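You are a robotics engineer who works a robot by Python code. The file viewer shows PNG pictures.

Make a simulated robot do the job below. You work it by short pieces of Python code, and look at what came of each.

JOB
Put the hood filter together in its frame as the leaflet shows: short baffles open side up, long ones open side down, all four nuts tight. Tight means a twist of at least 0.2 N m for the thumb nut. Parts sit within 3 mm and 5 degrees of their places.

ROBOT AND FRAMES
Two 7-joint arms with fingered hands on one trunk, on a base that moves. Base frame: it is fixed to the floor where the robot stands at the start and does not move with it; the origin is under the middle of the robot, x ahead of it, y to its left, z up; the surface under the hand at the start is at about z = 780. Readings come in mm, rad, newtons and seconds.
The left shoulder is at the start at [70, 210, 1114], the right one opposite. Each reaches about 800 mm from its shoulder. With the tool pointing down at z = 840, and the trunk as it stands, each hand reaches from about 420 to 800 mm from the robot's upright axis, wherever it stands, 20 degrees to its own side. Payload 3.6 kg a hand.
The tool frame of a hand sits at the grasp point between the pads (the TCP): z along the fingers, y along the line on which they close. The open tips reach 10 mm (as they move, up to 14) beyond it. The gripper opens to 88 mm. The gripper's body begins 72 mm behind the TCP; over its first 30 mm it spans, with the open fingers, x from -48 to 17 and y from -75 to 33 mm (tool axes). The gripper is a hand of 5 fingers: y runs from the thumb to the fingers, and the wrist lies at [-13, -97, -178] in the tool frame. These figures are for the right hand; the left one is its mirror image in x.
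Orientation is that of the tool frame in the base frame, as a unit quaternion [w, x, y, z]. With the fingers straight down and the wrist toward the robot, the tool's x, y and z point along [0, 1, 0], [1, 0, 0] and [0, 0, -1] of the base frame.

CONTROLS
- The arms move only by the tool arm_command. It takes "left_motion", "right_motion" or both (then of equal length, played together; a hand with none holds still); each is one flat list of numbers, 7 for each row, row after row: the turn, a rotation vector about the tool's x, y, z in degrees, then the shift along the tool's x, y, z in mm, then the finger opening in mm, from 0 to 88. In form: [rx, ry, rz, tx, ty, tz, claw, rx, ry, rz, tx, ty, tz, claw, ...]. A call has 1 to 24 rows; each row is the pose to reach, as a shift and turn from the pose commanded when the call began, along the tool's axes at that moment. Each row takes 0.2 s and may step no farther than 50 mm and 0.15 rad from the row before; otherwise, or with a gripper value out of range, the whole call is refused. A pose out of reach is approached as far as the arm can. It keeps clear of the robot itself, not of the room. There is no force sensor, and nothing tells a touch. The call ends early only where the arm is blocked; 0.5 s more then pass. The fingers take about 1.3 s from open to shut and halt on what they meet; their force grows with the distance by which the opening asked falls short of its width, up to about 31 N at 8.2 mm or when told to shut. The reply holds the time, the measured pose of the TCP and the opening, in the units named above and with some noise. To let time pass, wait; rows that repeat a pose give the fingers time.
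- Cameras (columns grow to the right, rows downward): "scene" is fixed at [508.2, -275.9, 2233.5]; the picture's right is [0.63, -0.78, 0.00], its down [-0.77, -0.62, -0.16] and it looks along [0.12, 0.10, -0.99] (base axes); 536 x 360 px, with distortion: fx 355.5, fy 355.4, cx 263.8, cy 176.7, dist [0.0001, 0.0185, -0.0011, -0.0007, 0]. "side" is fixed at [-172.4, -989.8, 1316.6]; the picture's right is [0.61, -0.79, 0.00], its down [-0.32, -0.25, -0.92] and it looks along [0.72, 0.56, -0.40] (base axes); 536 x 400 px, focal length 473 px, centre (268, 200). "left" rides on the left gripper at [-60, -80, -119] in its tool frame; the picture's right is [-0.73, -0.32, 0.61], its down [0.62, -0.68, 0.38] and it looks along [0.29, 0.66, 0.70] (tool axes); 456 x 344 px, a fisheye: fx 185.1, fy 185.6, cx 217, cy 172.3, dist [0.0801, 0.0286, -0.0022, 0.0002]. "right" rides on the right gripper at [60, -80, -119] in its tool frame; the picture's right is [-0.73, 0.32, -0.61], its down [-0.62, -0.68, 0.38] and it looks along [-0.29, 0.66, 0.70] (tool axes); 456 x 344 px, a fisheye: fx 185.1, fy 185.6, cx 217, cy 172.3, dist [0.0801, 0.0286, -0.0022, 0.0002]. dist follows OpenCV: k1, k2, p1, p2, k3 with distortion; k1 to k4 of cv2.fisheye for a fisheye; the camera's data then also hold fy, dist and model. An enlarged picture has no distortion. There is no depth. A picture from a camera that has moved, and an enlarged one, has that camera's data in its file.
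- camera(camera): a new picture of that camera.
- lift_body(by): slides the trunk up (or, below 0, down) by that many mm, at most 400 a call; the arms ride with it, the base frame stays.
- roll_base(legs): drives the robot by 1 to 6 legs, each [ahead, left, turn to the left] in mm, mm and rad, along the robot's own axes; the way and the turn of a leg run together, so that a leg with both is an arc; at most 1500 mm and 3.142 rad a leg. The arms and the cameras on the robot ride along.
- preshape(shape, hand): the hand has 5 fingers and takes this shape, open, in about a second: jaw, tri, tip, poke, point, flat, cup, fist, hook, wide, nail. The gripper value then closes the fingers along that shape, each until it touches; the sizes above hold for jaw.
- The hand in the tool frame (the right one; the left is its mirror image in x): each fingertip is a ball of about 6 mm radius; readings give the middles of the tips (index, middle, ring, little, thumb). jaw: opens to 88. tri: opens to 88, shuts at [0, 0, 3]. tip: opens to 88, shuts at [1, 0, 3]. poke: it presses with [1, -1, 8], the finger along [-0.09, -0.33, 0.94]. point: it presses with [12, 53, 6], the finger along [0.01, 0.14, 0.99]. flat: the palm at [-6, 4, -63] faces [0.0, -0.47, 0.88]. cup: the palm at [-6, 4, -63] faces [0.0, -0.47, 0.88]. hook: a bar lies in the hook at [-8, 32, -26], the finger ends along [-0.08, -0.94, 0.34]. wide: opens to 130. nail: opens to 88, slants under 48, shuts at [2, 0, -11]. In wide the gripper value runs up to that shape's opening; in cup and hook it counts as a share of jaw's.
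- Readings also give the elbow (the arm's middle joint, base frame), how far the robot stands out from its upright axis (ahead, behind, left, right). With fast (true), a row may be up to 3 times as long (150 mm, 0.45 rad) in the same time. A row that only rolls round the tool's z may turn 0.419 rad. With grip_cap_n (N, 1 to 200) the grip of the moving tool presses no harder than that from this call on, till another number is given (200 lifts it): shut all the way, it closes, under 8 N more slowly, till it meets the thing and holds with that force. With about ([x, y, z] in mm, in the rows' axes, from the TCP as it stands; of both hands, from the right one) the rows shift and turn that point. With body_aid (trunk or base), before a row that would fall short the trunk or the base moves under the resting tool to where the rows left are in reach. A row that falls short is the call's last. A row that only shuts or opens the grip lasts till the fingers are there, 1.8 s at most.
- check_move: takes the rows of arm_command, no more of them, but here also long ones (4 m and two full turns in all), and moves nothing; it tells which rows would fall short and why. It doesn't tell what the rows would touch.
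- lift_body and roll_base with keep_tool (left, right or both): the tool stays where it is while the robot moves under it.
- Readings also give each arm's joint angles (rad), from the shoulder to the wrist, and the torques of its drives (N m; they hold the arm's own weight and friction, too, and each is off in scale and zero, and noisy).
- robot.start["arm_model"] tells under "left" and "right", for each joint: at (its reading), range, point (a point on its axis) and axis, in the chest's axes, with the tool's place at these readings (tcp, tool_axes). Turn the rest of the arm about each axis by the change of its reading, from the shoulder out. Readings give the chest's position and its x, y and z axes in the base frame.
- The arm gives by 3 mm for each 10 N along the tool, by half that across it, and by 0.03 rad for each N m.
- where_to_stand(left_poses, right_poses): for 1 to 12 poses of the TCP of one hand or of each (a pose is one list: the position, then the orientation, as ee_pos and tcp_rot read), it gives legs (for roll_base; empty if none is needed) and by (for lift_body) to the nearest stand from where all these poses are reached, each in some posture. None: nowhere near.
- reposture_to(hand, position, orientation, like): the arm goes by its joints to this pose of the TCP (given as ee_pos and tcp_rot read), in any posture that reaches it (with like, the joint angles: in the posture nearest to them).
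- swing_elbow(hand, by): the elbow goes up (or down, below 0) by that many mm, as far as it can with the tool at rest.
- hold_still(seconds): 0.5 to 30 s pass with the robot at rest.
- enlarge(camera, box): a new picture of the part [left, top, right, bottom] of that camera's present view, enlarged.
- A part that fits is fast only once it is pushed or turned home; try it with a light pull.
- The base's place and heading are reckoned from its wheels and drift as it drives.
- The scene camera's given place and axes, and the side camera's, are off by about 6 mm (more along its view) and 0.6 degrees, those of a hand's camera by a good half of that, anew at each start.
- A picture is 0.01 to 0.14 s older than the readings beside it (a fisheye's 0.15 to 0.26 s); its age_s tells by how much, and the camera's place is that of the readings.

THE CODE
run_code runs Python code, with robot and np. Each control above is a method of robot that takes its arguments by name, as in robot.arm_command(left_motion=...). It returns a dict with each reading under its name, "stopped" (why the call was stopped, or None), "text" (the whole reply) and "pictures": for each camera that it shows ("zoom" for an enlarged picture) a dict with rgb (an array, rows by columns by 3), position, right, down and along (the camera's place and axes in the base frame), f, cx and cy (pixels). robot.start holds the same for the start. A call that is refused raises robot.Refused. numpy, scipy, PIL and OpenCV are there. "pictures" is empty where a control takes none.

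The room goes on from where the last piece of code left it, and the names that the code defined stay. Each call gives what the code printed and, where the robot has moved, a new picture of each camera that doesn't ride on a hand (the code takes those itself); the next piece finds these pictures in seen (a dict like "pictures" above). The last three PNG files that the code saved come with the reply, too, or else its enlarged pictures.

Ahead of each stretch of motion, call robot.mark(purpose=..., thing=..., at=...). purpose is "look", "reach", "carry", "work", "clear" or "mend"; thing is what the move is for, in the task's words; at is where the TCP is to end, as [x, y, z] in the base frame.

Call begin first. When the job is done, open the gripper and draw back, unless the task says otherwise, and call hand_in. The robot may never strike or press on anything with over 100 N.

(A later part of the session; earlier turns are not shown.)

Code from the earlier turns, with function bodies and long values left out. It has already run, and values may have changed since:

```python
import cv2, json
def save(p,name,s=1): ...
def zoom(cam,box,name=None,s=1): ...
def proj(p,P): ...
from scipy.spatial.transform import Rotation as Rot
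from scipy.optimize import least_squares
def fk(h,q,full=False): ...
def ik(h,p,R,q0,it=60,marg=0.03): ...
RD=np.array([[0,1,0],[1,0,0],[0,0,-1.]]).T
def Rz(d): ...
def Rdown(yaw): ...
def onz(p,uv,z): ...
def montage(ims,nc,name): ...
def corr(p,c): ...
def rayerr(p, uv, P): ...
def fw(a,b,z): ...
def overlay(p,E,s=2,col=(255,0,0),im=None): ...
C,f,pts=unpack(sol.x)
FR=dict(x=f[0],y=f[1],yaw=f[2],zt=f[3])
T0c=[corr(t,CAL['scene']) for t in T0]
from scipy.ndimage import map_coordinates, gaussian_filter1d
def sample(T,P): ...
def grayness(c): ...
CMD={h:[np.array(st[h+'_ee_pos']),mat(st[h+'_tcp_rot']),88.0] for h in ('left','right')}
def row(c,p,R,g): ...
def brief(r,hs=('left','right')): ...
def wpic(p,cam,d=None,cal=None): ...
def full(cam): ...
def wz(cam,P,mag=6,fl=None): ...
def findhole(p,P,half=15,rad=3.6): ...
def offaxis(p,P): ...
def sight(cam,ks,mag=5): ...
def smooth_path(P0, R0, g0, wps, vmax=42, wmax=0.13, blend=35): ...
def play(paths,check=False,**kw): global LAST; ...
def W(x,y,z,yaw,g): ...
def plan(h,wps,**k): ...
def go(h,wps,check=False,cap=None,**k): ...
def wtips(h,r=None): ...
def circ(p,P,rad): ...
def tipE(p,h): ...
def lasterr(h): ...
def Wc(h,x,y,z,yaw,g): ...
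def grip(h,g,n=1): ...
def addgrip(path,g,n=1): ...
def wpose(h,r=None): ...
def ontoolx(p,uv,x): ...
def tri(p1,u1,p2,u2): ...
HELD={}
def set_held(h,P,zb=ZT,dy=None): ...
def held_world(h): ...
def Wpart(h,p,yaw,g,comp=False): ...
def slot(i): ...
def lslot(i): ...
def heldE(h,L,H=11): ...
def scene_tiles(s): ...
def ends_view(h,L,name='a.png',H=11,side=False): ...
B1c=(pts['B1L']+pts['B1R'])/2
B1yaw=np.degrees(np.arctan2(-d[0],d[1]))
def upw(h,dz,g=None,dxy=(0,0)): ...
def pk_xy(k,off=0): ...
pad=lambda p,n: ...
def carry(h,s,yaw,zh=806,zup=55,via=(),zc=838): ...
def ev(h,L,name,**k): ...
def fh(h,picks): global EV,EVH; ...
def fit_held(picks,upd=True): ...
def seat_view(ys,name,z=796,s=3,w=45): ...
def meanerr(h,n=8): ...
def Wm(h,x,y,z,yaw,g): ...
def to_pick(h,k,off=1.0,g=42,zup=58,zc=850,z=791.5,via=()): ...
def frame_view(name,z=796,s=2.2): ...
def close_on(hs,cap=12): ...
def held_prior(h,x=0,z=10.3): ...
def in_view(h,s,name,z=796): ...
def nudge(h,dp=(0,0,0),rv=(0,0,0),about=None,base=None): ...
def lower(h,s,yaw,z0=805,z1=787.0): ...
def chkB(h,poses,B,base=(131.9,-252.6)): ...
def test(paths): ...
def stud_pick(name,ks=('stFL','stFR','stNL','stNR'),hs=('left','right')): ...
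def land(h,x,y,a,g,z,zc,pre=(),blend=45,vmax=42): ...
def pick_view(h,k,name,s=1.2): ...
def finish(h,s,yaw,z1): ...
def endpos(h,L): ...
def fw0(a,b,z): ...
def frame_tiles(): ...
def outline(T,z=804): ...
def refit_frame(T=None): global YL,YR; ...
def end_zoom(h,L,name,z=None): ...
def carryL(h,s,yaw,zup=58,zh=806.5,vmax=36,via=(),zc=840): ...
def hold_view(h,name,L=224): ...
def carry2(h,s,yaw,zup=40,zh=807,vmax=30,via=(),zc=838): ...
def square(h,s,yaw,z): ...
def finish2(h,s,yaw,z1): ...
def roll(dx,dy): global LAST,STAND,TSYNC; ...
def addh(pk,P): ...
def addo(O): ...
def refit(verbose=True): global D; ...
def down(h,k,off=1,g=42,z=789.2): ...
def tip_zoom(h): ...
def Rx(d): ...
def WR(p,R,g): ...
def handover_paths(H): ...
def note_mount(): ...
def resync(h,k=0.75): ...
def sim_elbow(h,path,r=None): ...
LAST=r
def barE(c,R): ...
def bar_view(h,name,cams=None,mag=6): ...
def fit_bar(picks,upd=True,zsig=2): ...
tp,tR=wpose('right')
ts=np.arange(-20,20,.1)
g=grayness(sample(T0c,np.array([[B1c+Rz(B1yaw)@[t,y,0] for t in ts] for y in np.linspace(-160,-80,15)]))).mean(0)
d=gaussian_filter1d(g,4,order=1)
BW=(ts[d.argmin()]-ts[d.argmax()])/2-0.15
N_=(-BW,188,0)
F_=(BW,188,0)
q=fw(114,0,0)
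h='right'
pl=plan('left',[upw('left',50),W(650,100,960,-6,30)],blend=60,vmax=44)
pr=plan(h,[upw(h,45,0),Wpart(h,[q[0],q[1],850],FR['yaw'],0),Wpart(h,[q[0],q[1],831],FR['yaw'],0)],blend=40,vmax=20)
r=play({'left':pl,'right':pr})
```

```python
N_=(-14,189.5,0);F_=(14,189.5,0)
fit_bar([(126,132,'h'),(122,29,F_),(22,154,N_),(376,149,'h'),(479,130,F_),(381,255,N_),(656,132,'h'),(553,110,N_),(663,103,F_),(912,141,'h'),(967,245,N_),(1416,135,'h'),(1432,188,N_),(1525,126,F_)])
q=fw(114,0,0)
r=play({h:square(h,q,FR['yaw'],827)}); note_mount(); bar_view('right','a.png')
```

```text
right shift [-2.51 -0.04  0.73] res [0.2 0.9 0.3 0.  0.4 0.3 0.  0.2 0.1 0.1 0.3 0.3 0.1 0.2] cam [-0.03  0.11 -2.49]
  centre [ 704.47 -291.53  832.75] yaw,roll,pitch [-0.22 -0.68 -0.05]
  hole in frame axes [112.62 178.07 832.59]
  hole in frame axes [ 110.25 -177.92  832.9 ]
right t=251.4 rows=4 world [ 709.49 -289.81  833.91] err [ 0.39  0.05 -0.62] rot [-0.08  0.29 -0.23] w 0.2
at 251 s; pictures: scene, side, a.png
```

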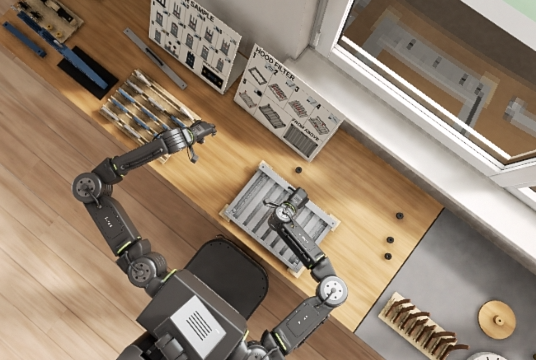

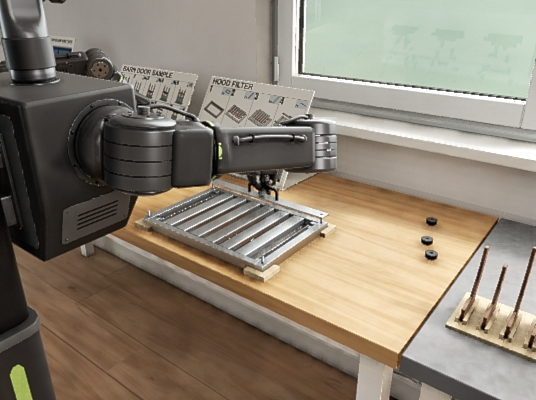

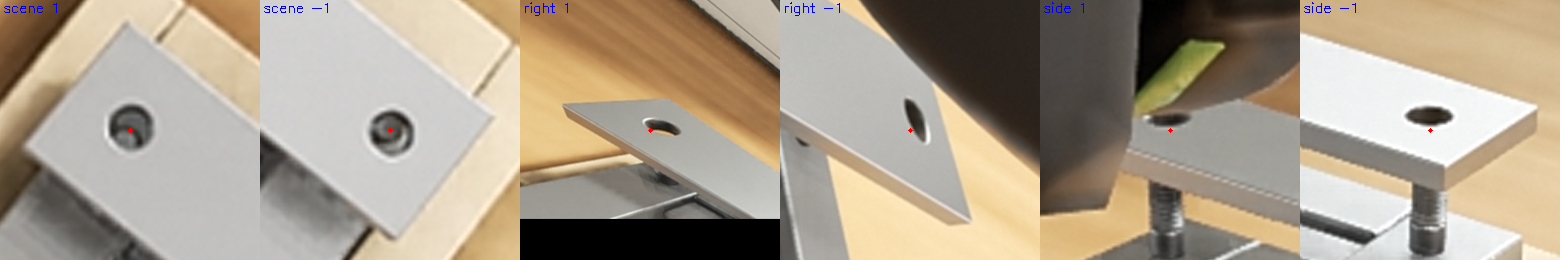

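```python
fit_bar([(131,127,'h'),(127,23,F_),(26,147,N_),(391,133,'h'),(494,118,F_),(392,240,N_),(662,126,'h'),(562,104,N_),(668,99,F_),(916,120,'h'),(973,221,N_),(1169,119,'h'),(1429,116,'h'),(1446,170,N_),(1537,109,F_)])
r=play({h:finish2(h,q,FR['yaw'],817)}); note_mount(); bar_view('right','a.png')
```

```text
right shift [-0.34 -0.1   2.19] res [0.1 0.8 0.3 0.2 0.8 0.3 0.3 0.2 0.3 0.2 0.3 0.3 0.5 0.6 0.1] cam [-0.3   1.01 -2.67]
  centre [ 707.09 -291.73  827.56] yaw,roll,pitch [-0.36  0.65  0.02]
  hole in frame axes [115.68 177.87 827.63]
  hole in frame axes [ 112.43 -178.12  827.49]
right t=252.7 rows=5 world [ 708.58 -290.9   823.81] err [-0.36 -1.2  -0.18] rot [-0.31  0.14 -0.21] w 0.2
at 253 s; pictures: scene, side, a.png
```

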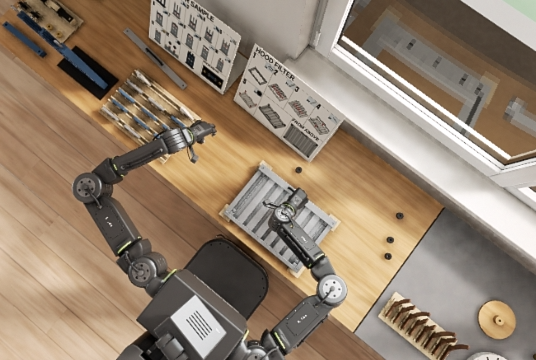

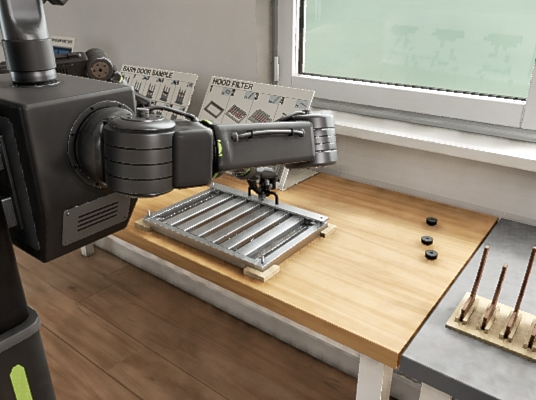

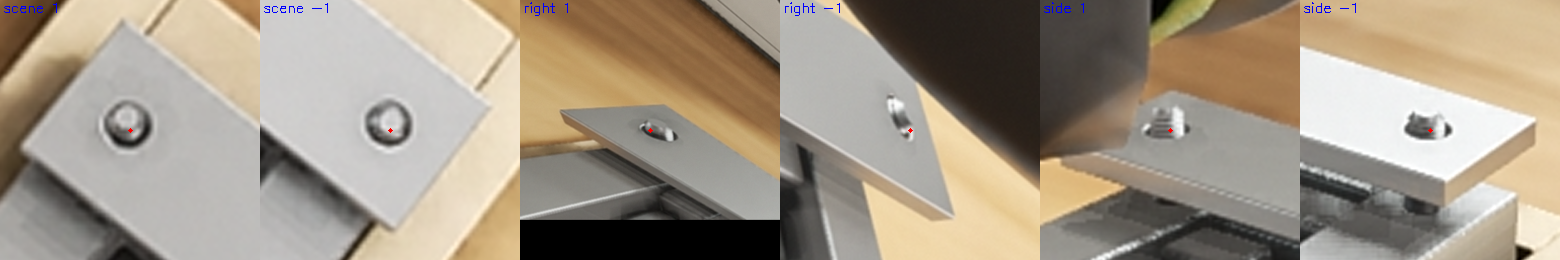

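```python
r=play({h:[nudge(h,[0,0,-3]),nudge(h,[0,0,-6]),nudge(h,[0,0,-8])]})
robot.mark(purpose='clear',thing='bar with handle',at=[707,-292,880])
b=(CMD[h][0],CMD[h][1],34)
r=play({h:[nudge(h,[0,0,0.7],base=b),nudge(h,[0,0,1.5],base=b),nudge(h,[0,0,2],base=b),nudge(h,[0,0,2],base=b)]}); print(r['right_fingertips'])
assert r['right_gripper_width']>26
ps=wz('side',fw(114,0,815),5); save(ps,'a.png',1.6)
```

```text
right t=253.8 rows=3 world [ 708.98 -290.5   817.01] err [ 0.04 -0.8   1.02] rot [-0.22  0.21 -0.21] w 0.2
right t=256.2 rows=4 world [ 708.89 -289.4   819.31] err [-0.06  0.3   1.32] rot [-0.22  0.21 -0.21] w 34.0
[[7.3, 21.7, 3.1], [-7.8, 23.3, 3.2], [-21.1, -5.0, -46.7], [-29.9, -6.9, -51.4], [-0.5, -25.0, 2.2]]
at 256 s; pictures: scene, side, a.png
```

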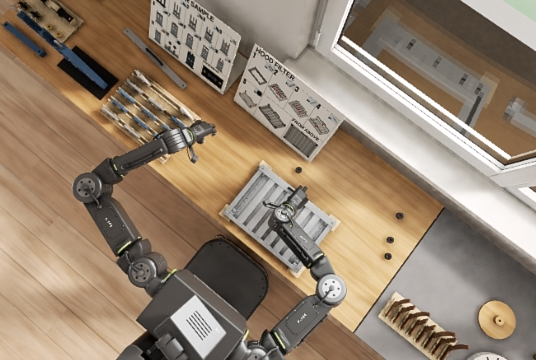

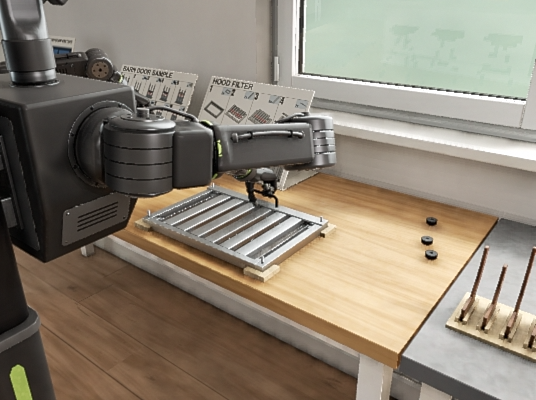

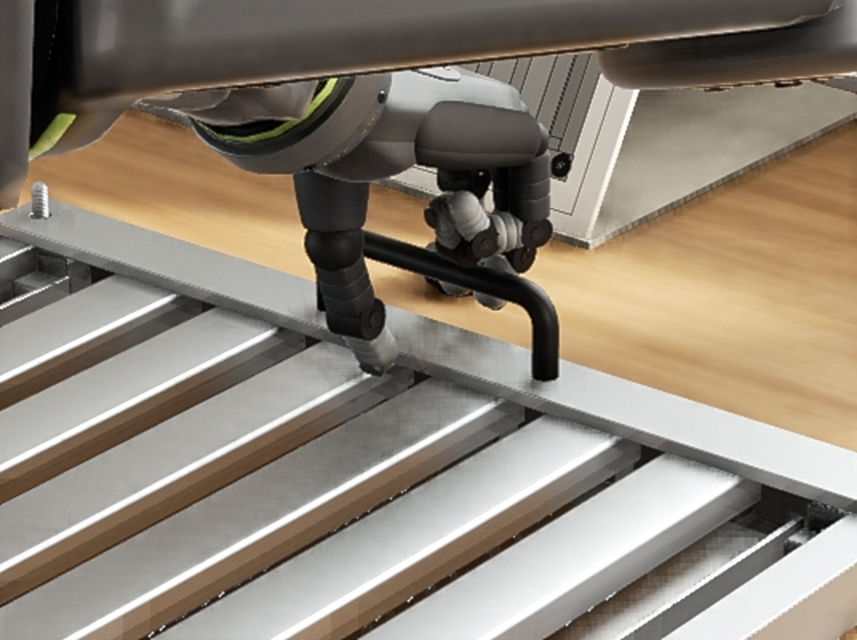

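```python
p=zoom('scene',[0,0,210,140],'a.png',2)
fl=full('left'); p=wz('left',[620,650,850],2,fl); save(p,'b.png',1.6); save(fl,'c.png',1.6)
```

```text
at 256 s; pictures: a.png, b.png, c.png
```

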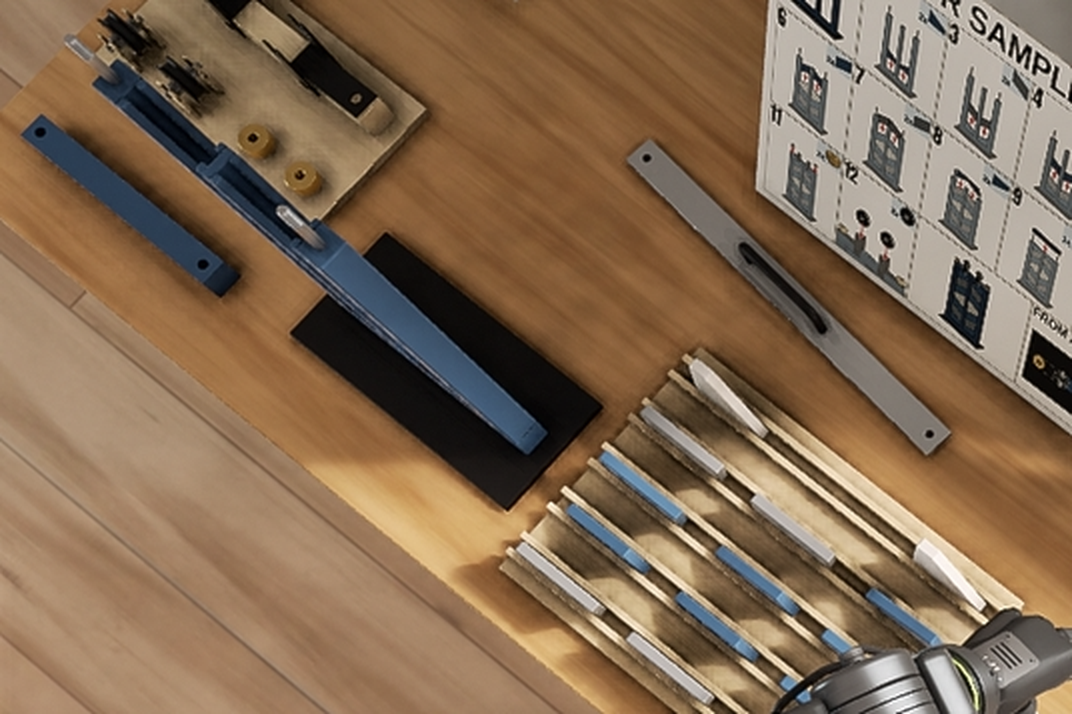

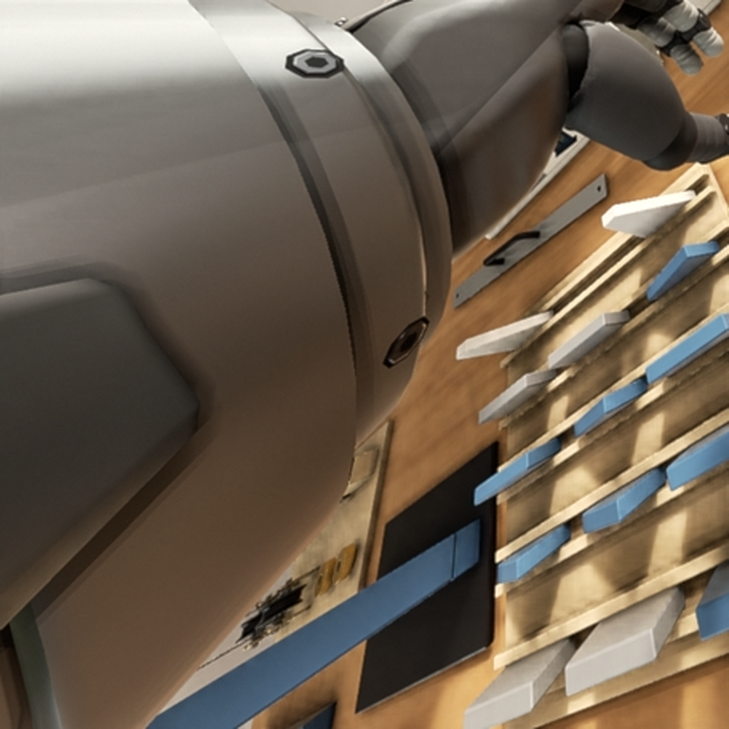

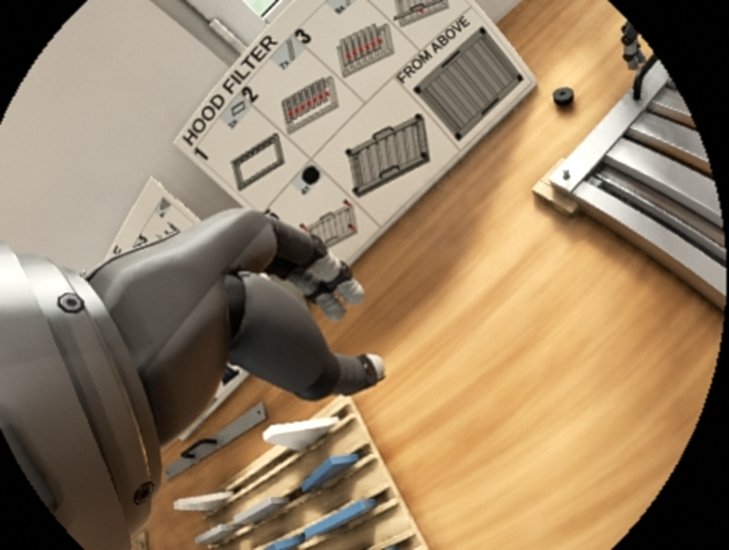

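```python
def yaw_range(h,rel,zc=1114,z=820):
    sg=1 if h=='right' else -1; q0=None
    for y0 in (45,70,20,90):
        for sd in ([0.9,0.9,-1.2,1.8,1.2,-1.05,0.0],[0.6,1.6,-1.1,2.1,1.0,-.7,0.3]):
            q,ok=ik(h,np.array([rel[0],rel[1],z-zc]),Rdown(sg*y0),sd)
            if ok: q0=q;break
        if q0 is not None: break
    if q0 is None: return None
    out=[]
    for d in(-1,1):
        q=q0.copy(); y=y0
        while abs(y-y0)<250:
            q2,ok=ik(h,np.array([rel[0],rel[1],z-zc]),Rdown(sg*(y+10*d)),q,it=25)
            if not ok or np.abs(q2-q).max()>0.7: break
            q=q2;y+=10*d
        out.append(y)
    return out
for x in (300,350,400,450,500,550,600):
    print(x,[(y,yaw_range('right',(x,y))) for y in(-80,-178,-280,-380)])
```

```text
300 [(-80, [80, 300]), (-178, [70, 290]), (-280, [45, 195]), (-380, [-5, 115])]
350 [(-80, [35, 265]), (-178, [45, 265]), (-280, [15, 185]), (-380, [-45, 125])]
400 [(-80, [-55, 235]), (-178, [5, 235]), (-280, [-15, 175]), (-380, [-45, 125])]
450 [(-80, [-95, 185]), (-178, [-95, 175]), (-280, [-85, 155]), (-380, [-45, 125])]
500 [(-80, [-95, 155]), (-178, [-105, 145]), (-280, [-95, 135]), (-380, [-95, 105])]
550 [(-80, [-85, 125]), (-178, [-95, 125]), (-280, [-95, 115]), (-380, [-105, 85])]
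600 [(-80, [-75, 105]), (-178, [-85, 105]), (-280, [-95, 85]), (-380, [-105, 75])]
at 256 s; pictures: none, as the robot has not moved
```

```python
import re
def sweep(h,rel,y0,ys,z=822):
    b=LAST['robot x, y, heading']; p=np.array([b[0]+rel[0],b[1]+rel[1],z]); rows=row(CMD[h],p+[0,0,60],Rdown(y0),40)+row(CMD[h],p,Rdown(y0),40)
    for y in ys: rows+=row(CMD[h],p,Rdown(y),40)
    t=robot.check_move(**{h+'_motion':[float(v) for v in rows]})['text'].split('\n')[0]
    m=re.search(r'row (\d+)',t)
    if 'short' not in t: return 'all ok'
    i=int(m.group(1)); return f"fails at {([y0,y0]+list(ys))[i-1]} ({i}) "+t[t.find('('):][:45]
for x in (395,420,450,480,510,540):
    print(x,sweep('right',(x,-178),45,range(30,-121,-15)),'|',sweep('right',(x,-178),45,range(60,221,15)))
```

```text
395 fails at -75 (10) (row 10: joint 6, 7 at its end (1 is at the s | fails at 180 (11) (row 11: joint 4 at its end (1 is at the shou
420 fails at -90 (11) (row 11: joint 3, 7 at its end (1 is at the s | fails at 180 (11) (row 11: joint 3, 6 at its end (1 is at the s
450 fails at -105 (12) (row 12: joint 3, 7 at its end (1 is at the s | fails at 180 (11) (row 11: joint 6, 7 at its end (1 is at the s
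480 fails at -120 (13) (row 13: joint 3, 6, 7 at its end (1 is at th | fails at 180 (11) (row 11: joint 3, 7 at its end (1 is at the s
510 fails at -120 (13) (row 13: joint 3, 6 at its end (1 is at the s | fails at 165 (10) (row 10: joint 3, 6 at its end (1 is at the s
540 fails at -120 (13) (row 13: joint 3, 6 at its end (1 is at the s | fails at 150 (9) (row 9: joint 3, 5, 6 at its end (1 is at the
at 256 s; pictures: scene, side
```

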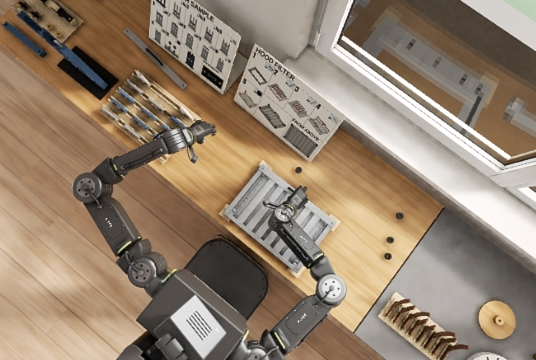

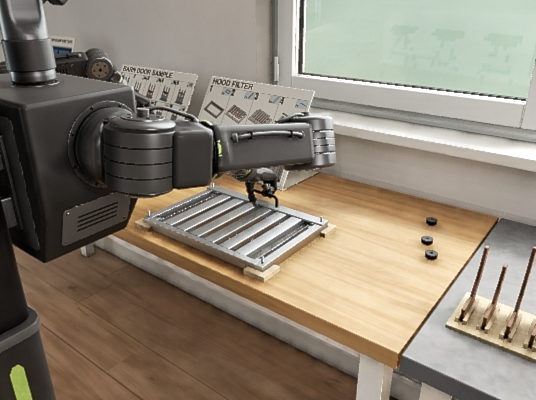

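```python
import inspect
brief(LAST)
print(LAST['text'])
```

```text
t 256.2 stopped None base [125.2, -282.5, 0.008] chest [130.3, -281.0, 1114.2]
  left [647.3, 103.1, 959.2] ypr [-5.75 -0.25 -0.07] w 27.3 q [1.679, 1.4, -1.609, 1.861, 1.358, -1.025, 0.417] elb [275.4, 224.9, 1119.5]
  right [708.1, -285.0, 818.9] ypr [ -4.69 -11.16   1.27] w 34.0 q [1.452, 0.312, -1.861, 1.651, 0.538, -1.271, 1.761] elb [493.9, -562.2, 1069.0]
t: 256.2
left_ee_pos: [647.3, 103.1, 959.2]
left_tcp_rot: [0.002, 0.742, 0.671, 0.001]
left_gripper_width: 27.3
left_shape: tri
left_fingertips: [[-6.3, 20.6, 2.7], [6.5, 20.5, 3.9], [20.9, -5.9, -47.3], [30.0, -7.1, -51.9], [0.9, -20.7, 2.3]]
left_joint angles: [1.679, 1.4, -1.609, 1.861, 1.358, -1.025, 0.417]
left_joint torques: [8.03, -1.48, 6.25, 0.05, -0.15, 0.44, -0.01]
left_elbow: [275.4, 224.9, 1119.5]
right_ee_pos: [708.1, -285.0, 818.9]
right_tcp_rot: [0.064, 0.731, 0.675, 0.074]
right_gripper_width: 34.0
right_shape: tri
right_fingertips: [[7.3, 21.7, 3.1], [-7.8, 23.3, 3.2], [-21.1, -5.0, -46.7], [-29.9, -6.9, -51.4], [-0.5, -25.0, 2.2]]
right_joint angles: [1.452, 0.312, -1.861, 1.651, 0.538, -1.271, 1.761]
right_joint torques: [14.23, -0.22, 6.12, 0.66, -0.62, -0.07, 0.02]
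right_elbow: [493.9, -562.2, 1069.0]
right joints allow a turn about the tool's z of: [1.396, -1.222]
trunk travel left (down, up): [-649.0, 291.0]
robot x, y, heading: [125.2, -282.5, 0.008]
stands out: [628.0, 267.0, 572.0, 343.0]
chest position: [130.3, -281.0, 1114.2]
chest axes: [[1.0, 0.0084, -0.0028], [-0.0084, 1.0, -0.0014], [0.0028, 0.0014, 1.0]]
at 256 s; pictures: none, as the robot has not moved
```

```python
a=full('scene'); b=full('side')
save(a,'a.png',2); save(b,'b.png',2)
```

```text
at 256 s; pictures: a.png, b.png
```

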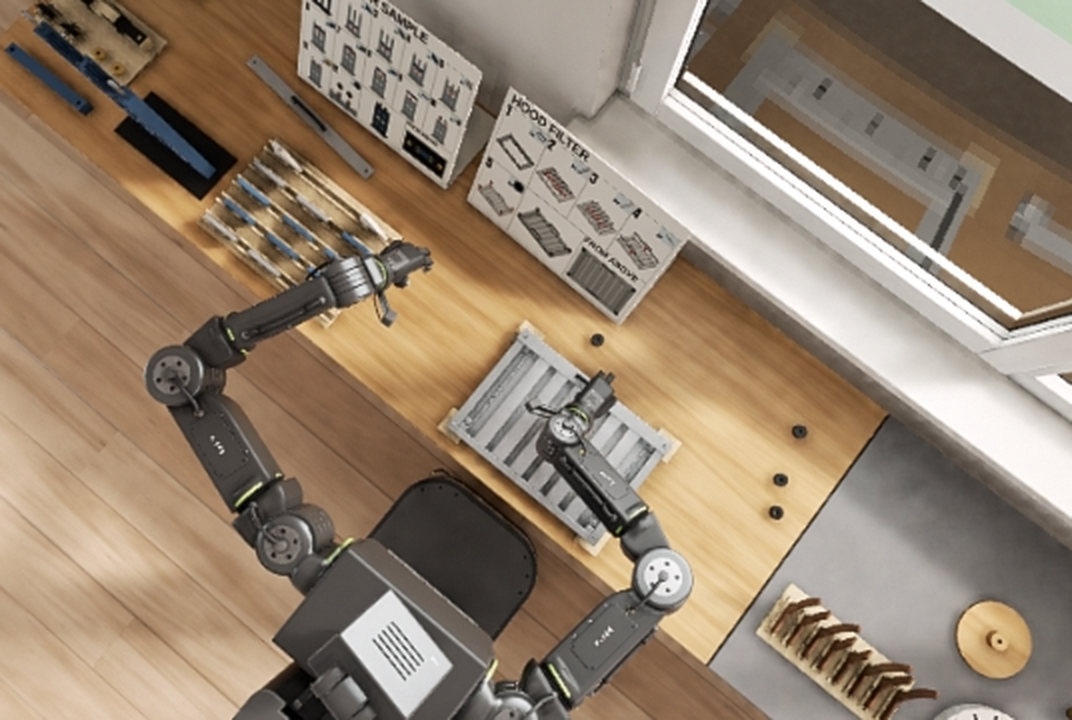

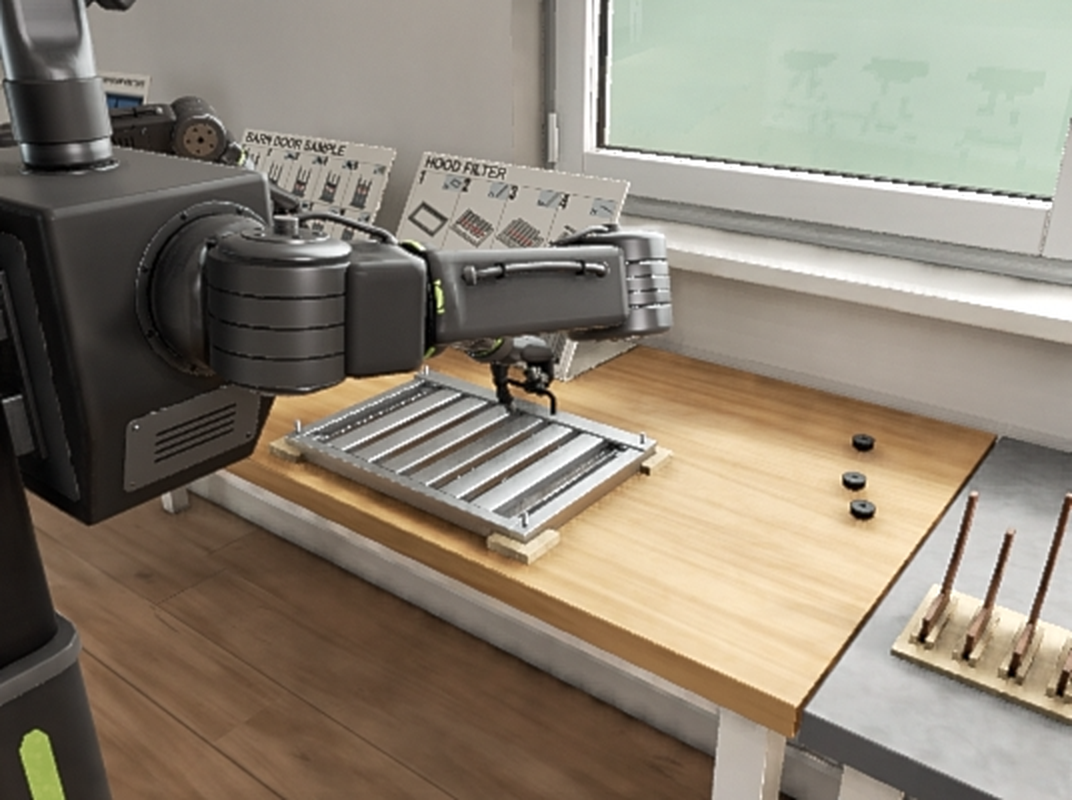

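```python
robot.mark(purpose='clear',thing='far bar',at=[685,-600,905])
p=plan('right',[upw('right',55),W(700,-330,895,-5,40),W(685,-600,905,0,44)],blend=30,vmax=40)
print(len(p)); print([np.round(w[0]) for w in p[:5]])
r=play({'right':p}); brief(r)
s=full('scene')
ims=[]
for k in ('stFL','stFR'):
    z=wz('scene',pts[k],6,s); ims.append(overlay(z,circ(z,pts[k],3),1) if False else z['rgb'])
montage(ims,2,'a.png')
```

```text
12
[array([ 708., -285.,  834.]), array([ 708., -287.,  867.]), array([ 704., -307.,  884.]), array([ 699., -334.,  895.]), array([ 697., -371.,  896.])]
right t=259.1 rows=12 world [ 684.92 -600.57  905.91] err [-0.08 -0.57  0.91] rot [ 0.08  0.08 -0.16] w 43.4
t 259.1 stopped None base [125.2, -282.5, 0.008] chest [130.1, -283.2, 1109.6]
  left [647.0, 102.5, 959.8] ypr [-5.75 -0.25 -0.07] w 27.3 q [1.684, 1.398, -1.606, 1.857, 1.363, -1.031, 0.414] elb [274.0, 226.6, 1116.0]
  right [685.9, -596.3, 905.5] ypr [0.16 0.08 0.08] w 43.4 q [1.899, 1.157, -2.061, 1.85, 1.148, -0.88, 0.888] elb [347.3, -762.4, 1145.3]
at 259 s; pictures: scene, side, a.png
```

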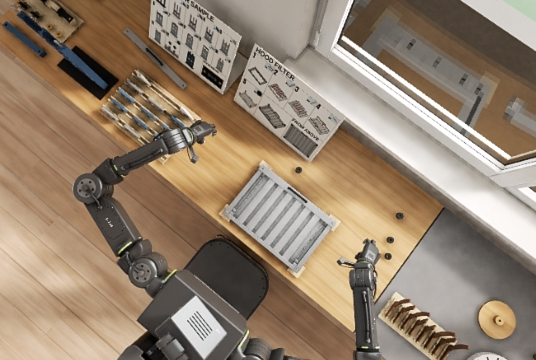

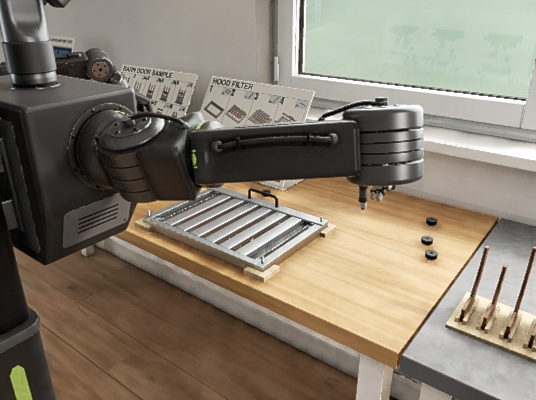

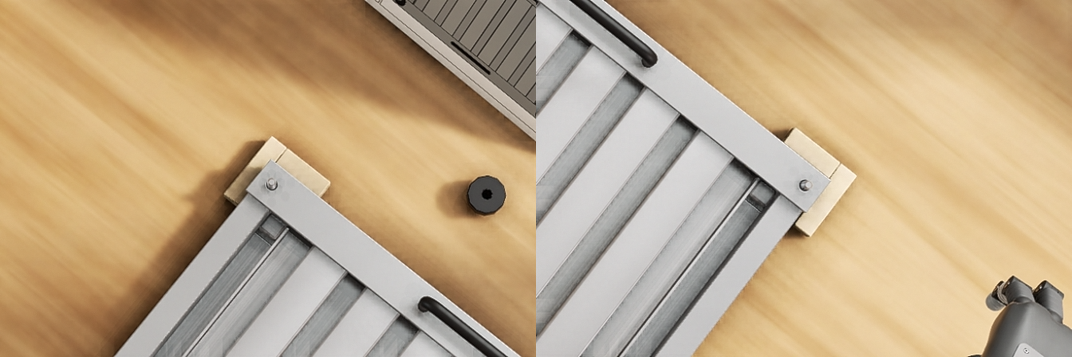

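```python
s=full('scene'); z=wz('scene',[650,620,850],3,s); save(z,'a.png',2)
l=full('left'); save(l,'b.png',2)
def sim_arm(h,path,shift=(0,0,0),r=None):
    r=r or LAST; q=np.array(r[h+'_joint angles']); cp=np.array(r['chest position']); CA=np.array(r['chest axes']).T; out=[]; sh=np.array(shift,float)
    for p,R,g in path:
        q,ok=ik(h,CA.T@(p-sh-cp),CA.T@R,q,marg=0.0); P=fk(h,q,True)[2]; out.append((cp+sh+CA@P[3],cp+sh+CA@P[5],ok,q.copy()))
    return out
sh=np.array([90,312,0.])
st=(CMD['left'][0]+sh,CMD['left'][1],30)
path=smooth_path(*st,[W(792.9,559.8,900,-5.9,28),W(792.9,559.8,815,-5.9,28)])
for (e,w,ok,q),p in zip(sim_arm('left',path,sh),path): print(np.round(p[0]),np.round(e),np.round(w),ok,np.round(q,2))
```

```text
[742. 432. 953.] [ 367.  537. 1116.] [ 647.  454. 1131.] True [ 1.67  1.39 -1.61  1.79  1.39 -1.    0.35]
[753. 463. 940.] [ 370.  537. 1114.] [ 658.  486. 1118.] True [ 1.64  1.38 -1.63  1.66  1.45 -0.95  0.22]
[765. 498. 926.] [ 377.  534. 1111.] [ 670.  520. 1104.] True [ 1.61  1.36 -1.64  1.51  1.54 -0.9   0.06]
[777. 533. 912.] [ 390.  530. 1108.] [ 681.  555. 1090.] True [ 1.57  1.31 -1.64  1.33  1.65 -0.87 -0.11]
[786. 562. 894.] [ 406.  524. 1102.] [ 691.  584. 1072.] True [ 1.52  1.25 -1.64  1.15  1.77 -0.84 -0.28]
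[787. 565. 857.] [ 412.  520. 1090.] [ 692.  587. 1035.] True [ 1.44  1.23 -1.65  1.11  1.82 -0.75 -0.33]
[787. 565. 829.] [ 418.  517. 1081.] [ 692.  587. 1006.] True [ 1.38  1.2  -1.65  1.07  1.87 -0.69 -0.37]
[787. 565. 815.] [ 421.  515. 1075.] [692. 587. 992.] True [ 1.34  1.19 -1.65  1.05  1.89 -0.66 -0.4 ]
at 259 s; pictures: a.png, b.png
```

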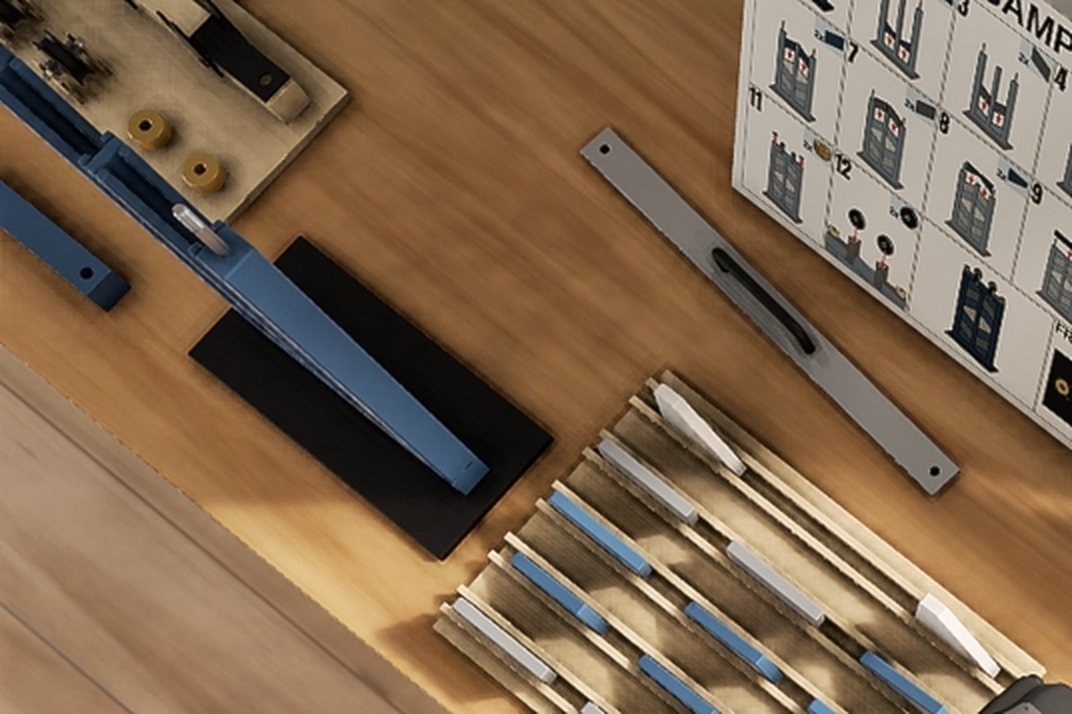

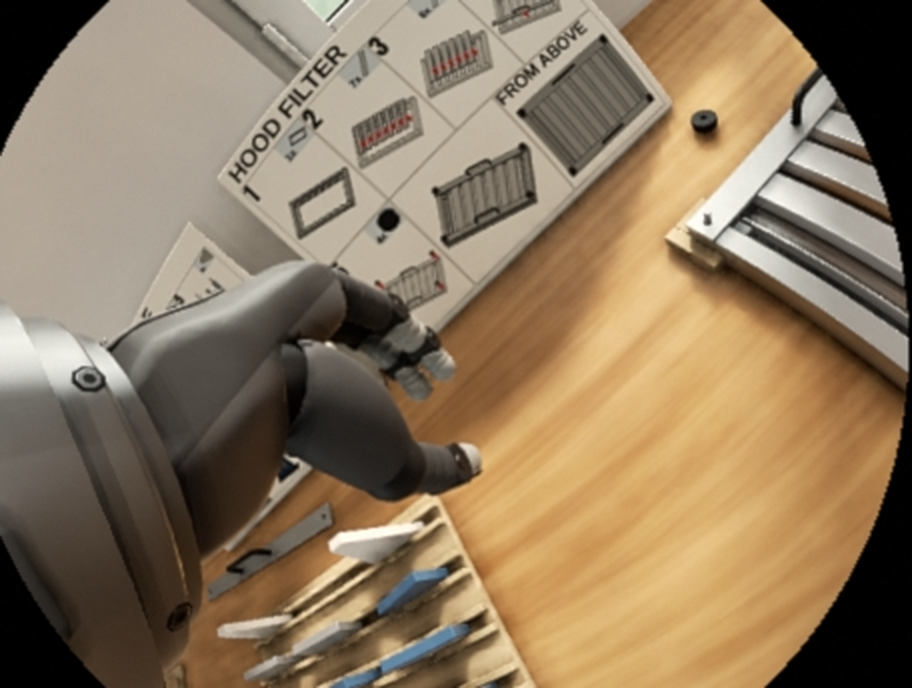

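```python
print('post foot',onz(z,(465/2,492/2),790),onz(z,(489/2,470/2),790))
print('holes',onz(z,(604/2,149/2),786),onz(z,(934/2,471/2),786))
sd=full('side')
for uv in [(175/2,510/2),(750/2,780/2)]:
    P0=onz(sd,uv,0); c=sd['position']; t=(455-c[0])/(P0[0]-c[0]); print('leg',P0,c+t*(P0-c))
for uv in [(440/2,478/2),(535/2,560/2),(490/2,505/2)]:
    print('base edge',[np.round(onz(s,uv,zz)) for zz in (200,300)])
z2=zoom('side',[40,180,240,330],'a.png',2)
z3=zoom('scene',[130,180,330,340],'b.png',2)
```

```text
post foot [549.78 631.96 790.  ] [572.89 629.93 790.  ]
holes [810.89 737.08 786.  ] [774.75 382.32 786.  ]
leg [ 983.27 1145.83    0.  ] [455.   168.15 602.89]
leg [1070.04 -512.08    0.  ] [ 455.   -748.98  652.83]
base edge [array([ 324., -113.,  200.]), array([ 333., -121.,  300.])]
base edge [array([ 318., -462.,  200.]), array([ 327., -453.,  300.])]
base edge [array([ 355., -270.,  200.]), array([ 362., -270.,  300.])]
at 259 s; pictures: a.png, b.png
```

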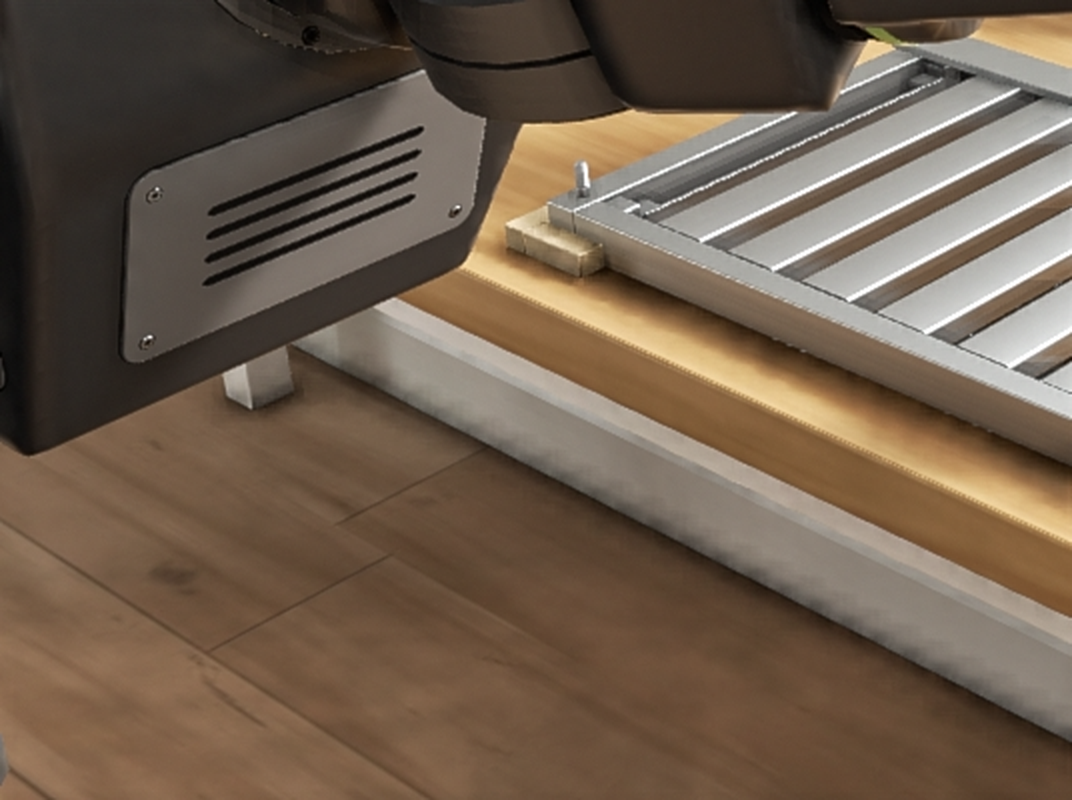

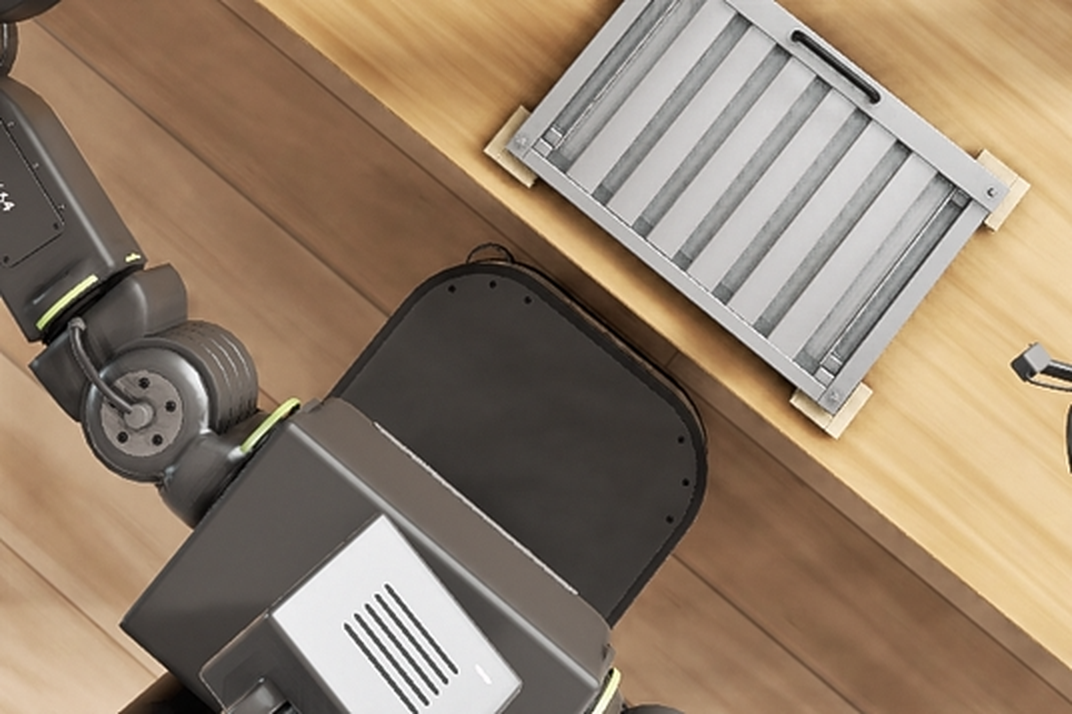

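```python
robot.mark(purpose='reach',thing='second bar',at=[793,560,815])
r=roll(92,303)
O=[];ims=[]
for cam in('left','right'):
    o,im,fl=sight(cam,['B2R','B2L'] if cam=='left' else ['N1']); O+=o; ims+=im; save(fl,f'{cam}.png',2)
if ims: montage(ims,len(ims),'a.png')
```

```text
left err now [ 0.12 -0.68 -1.09] before [-0.   -1.56  0.21]
right err now [-0.18 -1.45  0.81] before [-0.08 -0.57  0.91]
t 261.1 stopped None base [217.1, 14.9, 0.018] chest [221.5, 22.6, 1109.9]
  left [733.8, 411.8, 958.5] ypr [-5.27 -0.09 -0.24] w 27.3 q [1.686, 1.398, -1.606, 1.862, 1.361, -1.035, 0.419] elb [357.9, 525.5, 1119.0]
  right [778.4, -288.4, 905.4] ypr [ 0.65  0.08 -0.08] w 43.4 q [1.899, 1.161, -2.061, 1.852, 1.148, -0.88, 0.887] elb [437.9, -457.4, 1145.6]
left B2R [4.39 4.79 0.  ] 2.05
left B2L [2.93 3.12 0.  ] 1.15
right N1 [3.87 3.53 0.  ] 2.26
at 261 s; pictures: scene, side, left.png, right.png, a.png
```

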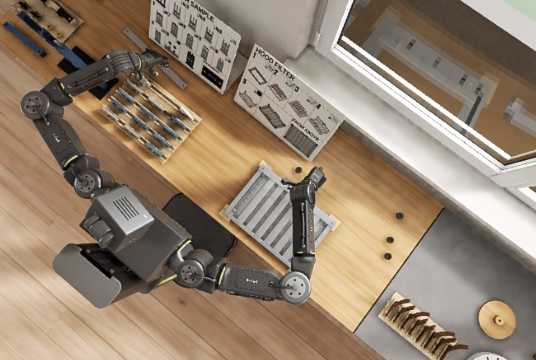

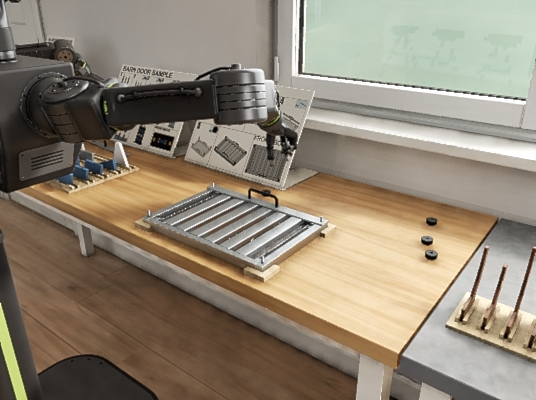

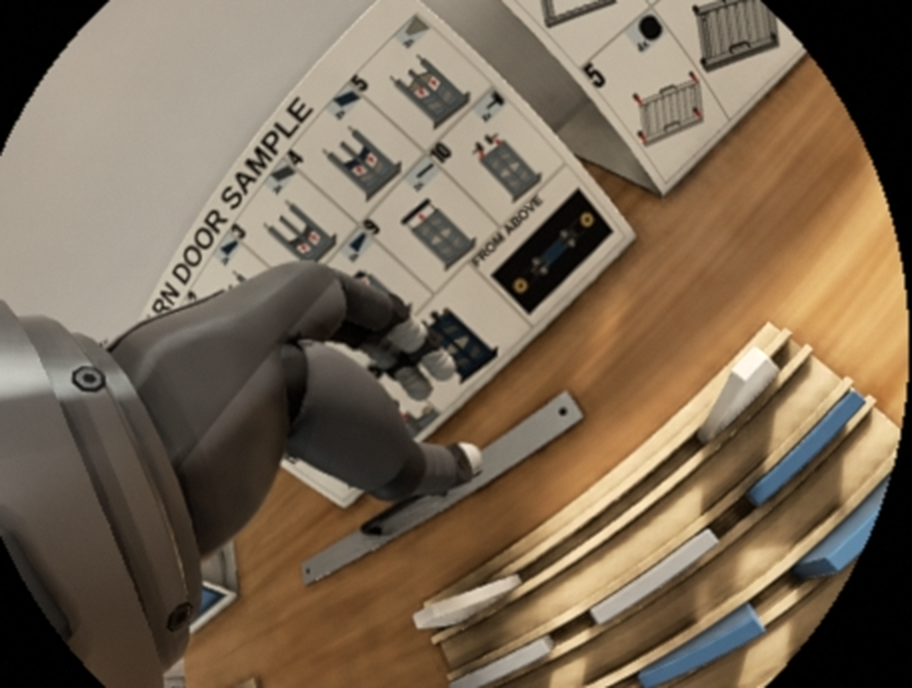

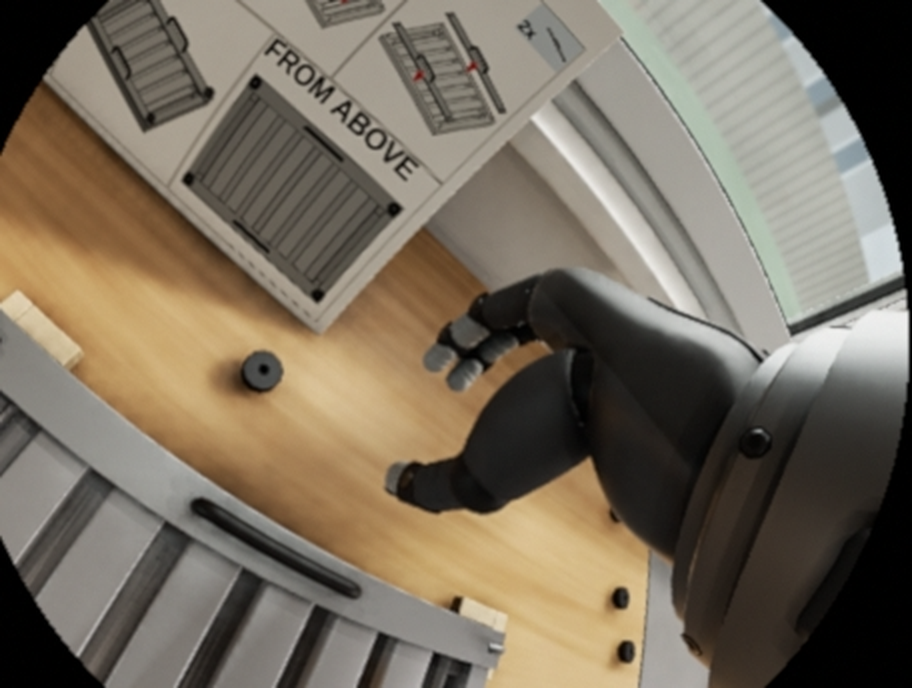

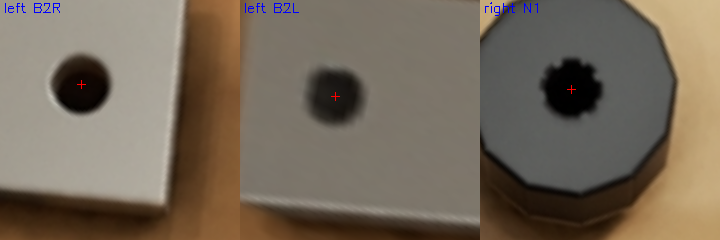

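```python
addo(O); refit()
zoom('right',[80,0,230,150],'a.png',2)
zn=wz('right',pts['N1'],6); save(zn,'b.png',1.5)
zoom('left',[270,0,400,90],'c.png',2)
```

```text
left [-0.24  0.17  0.04] [-0.41 -0.32  4.54]
right [-0.15 -0.11 -0.2 ] [-0.23 -1.23  1.21]
D [array([-0.18,  0.39,  0.31, -0.02]), array([-0.84, -1.97,  0.31, -0.14]), array([ 1.32, -3.14,  0.31, -0.2 ]), array([ 0.75, -3.66,  0.31, -0.32]), array([-3.34, -7.96,  0.31, -0.34])] cost 23.0 229
at 261 s; pictures: a.png, b.png, c.png
```

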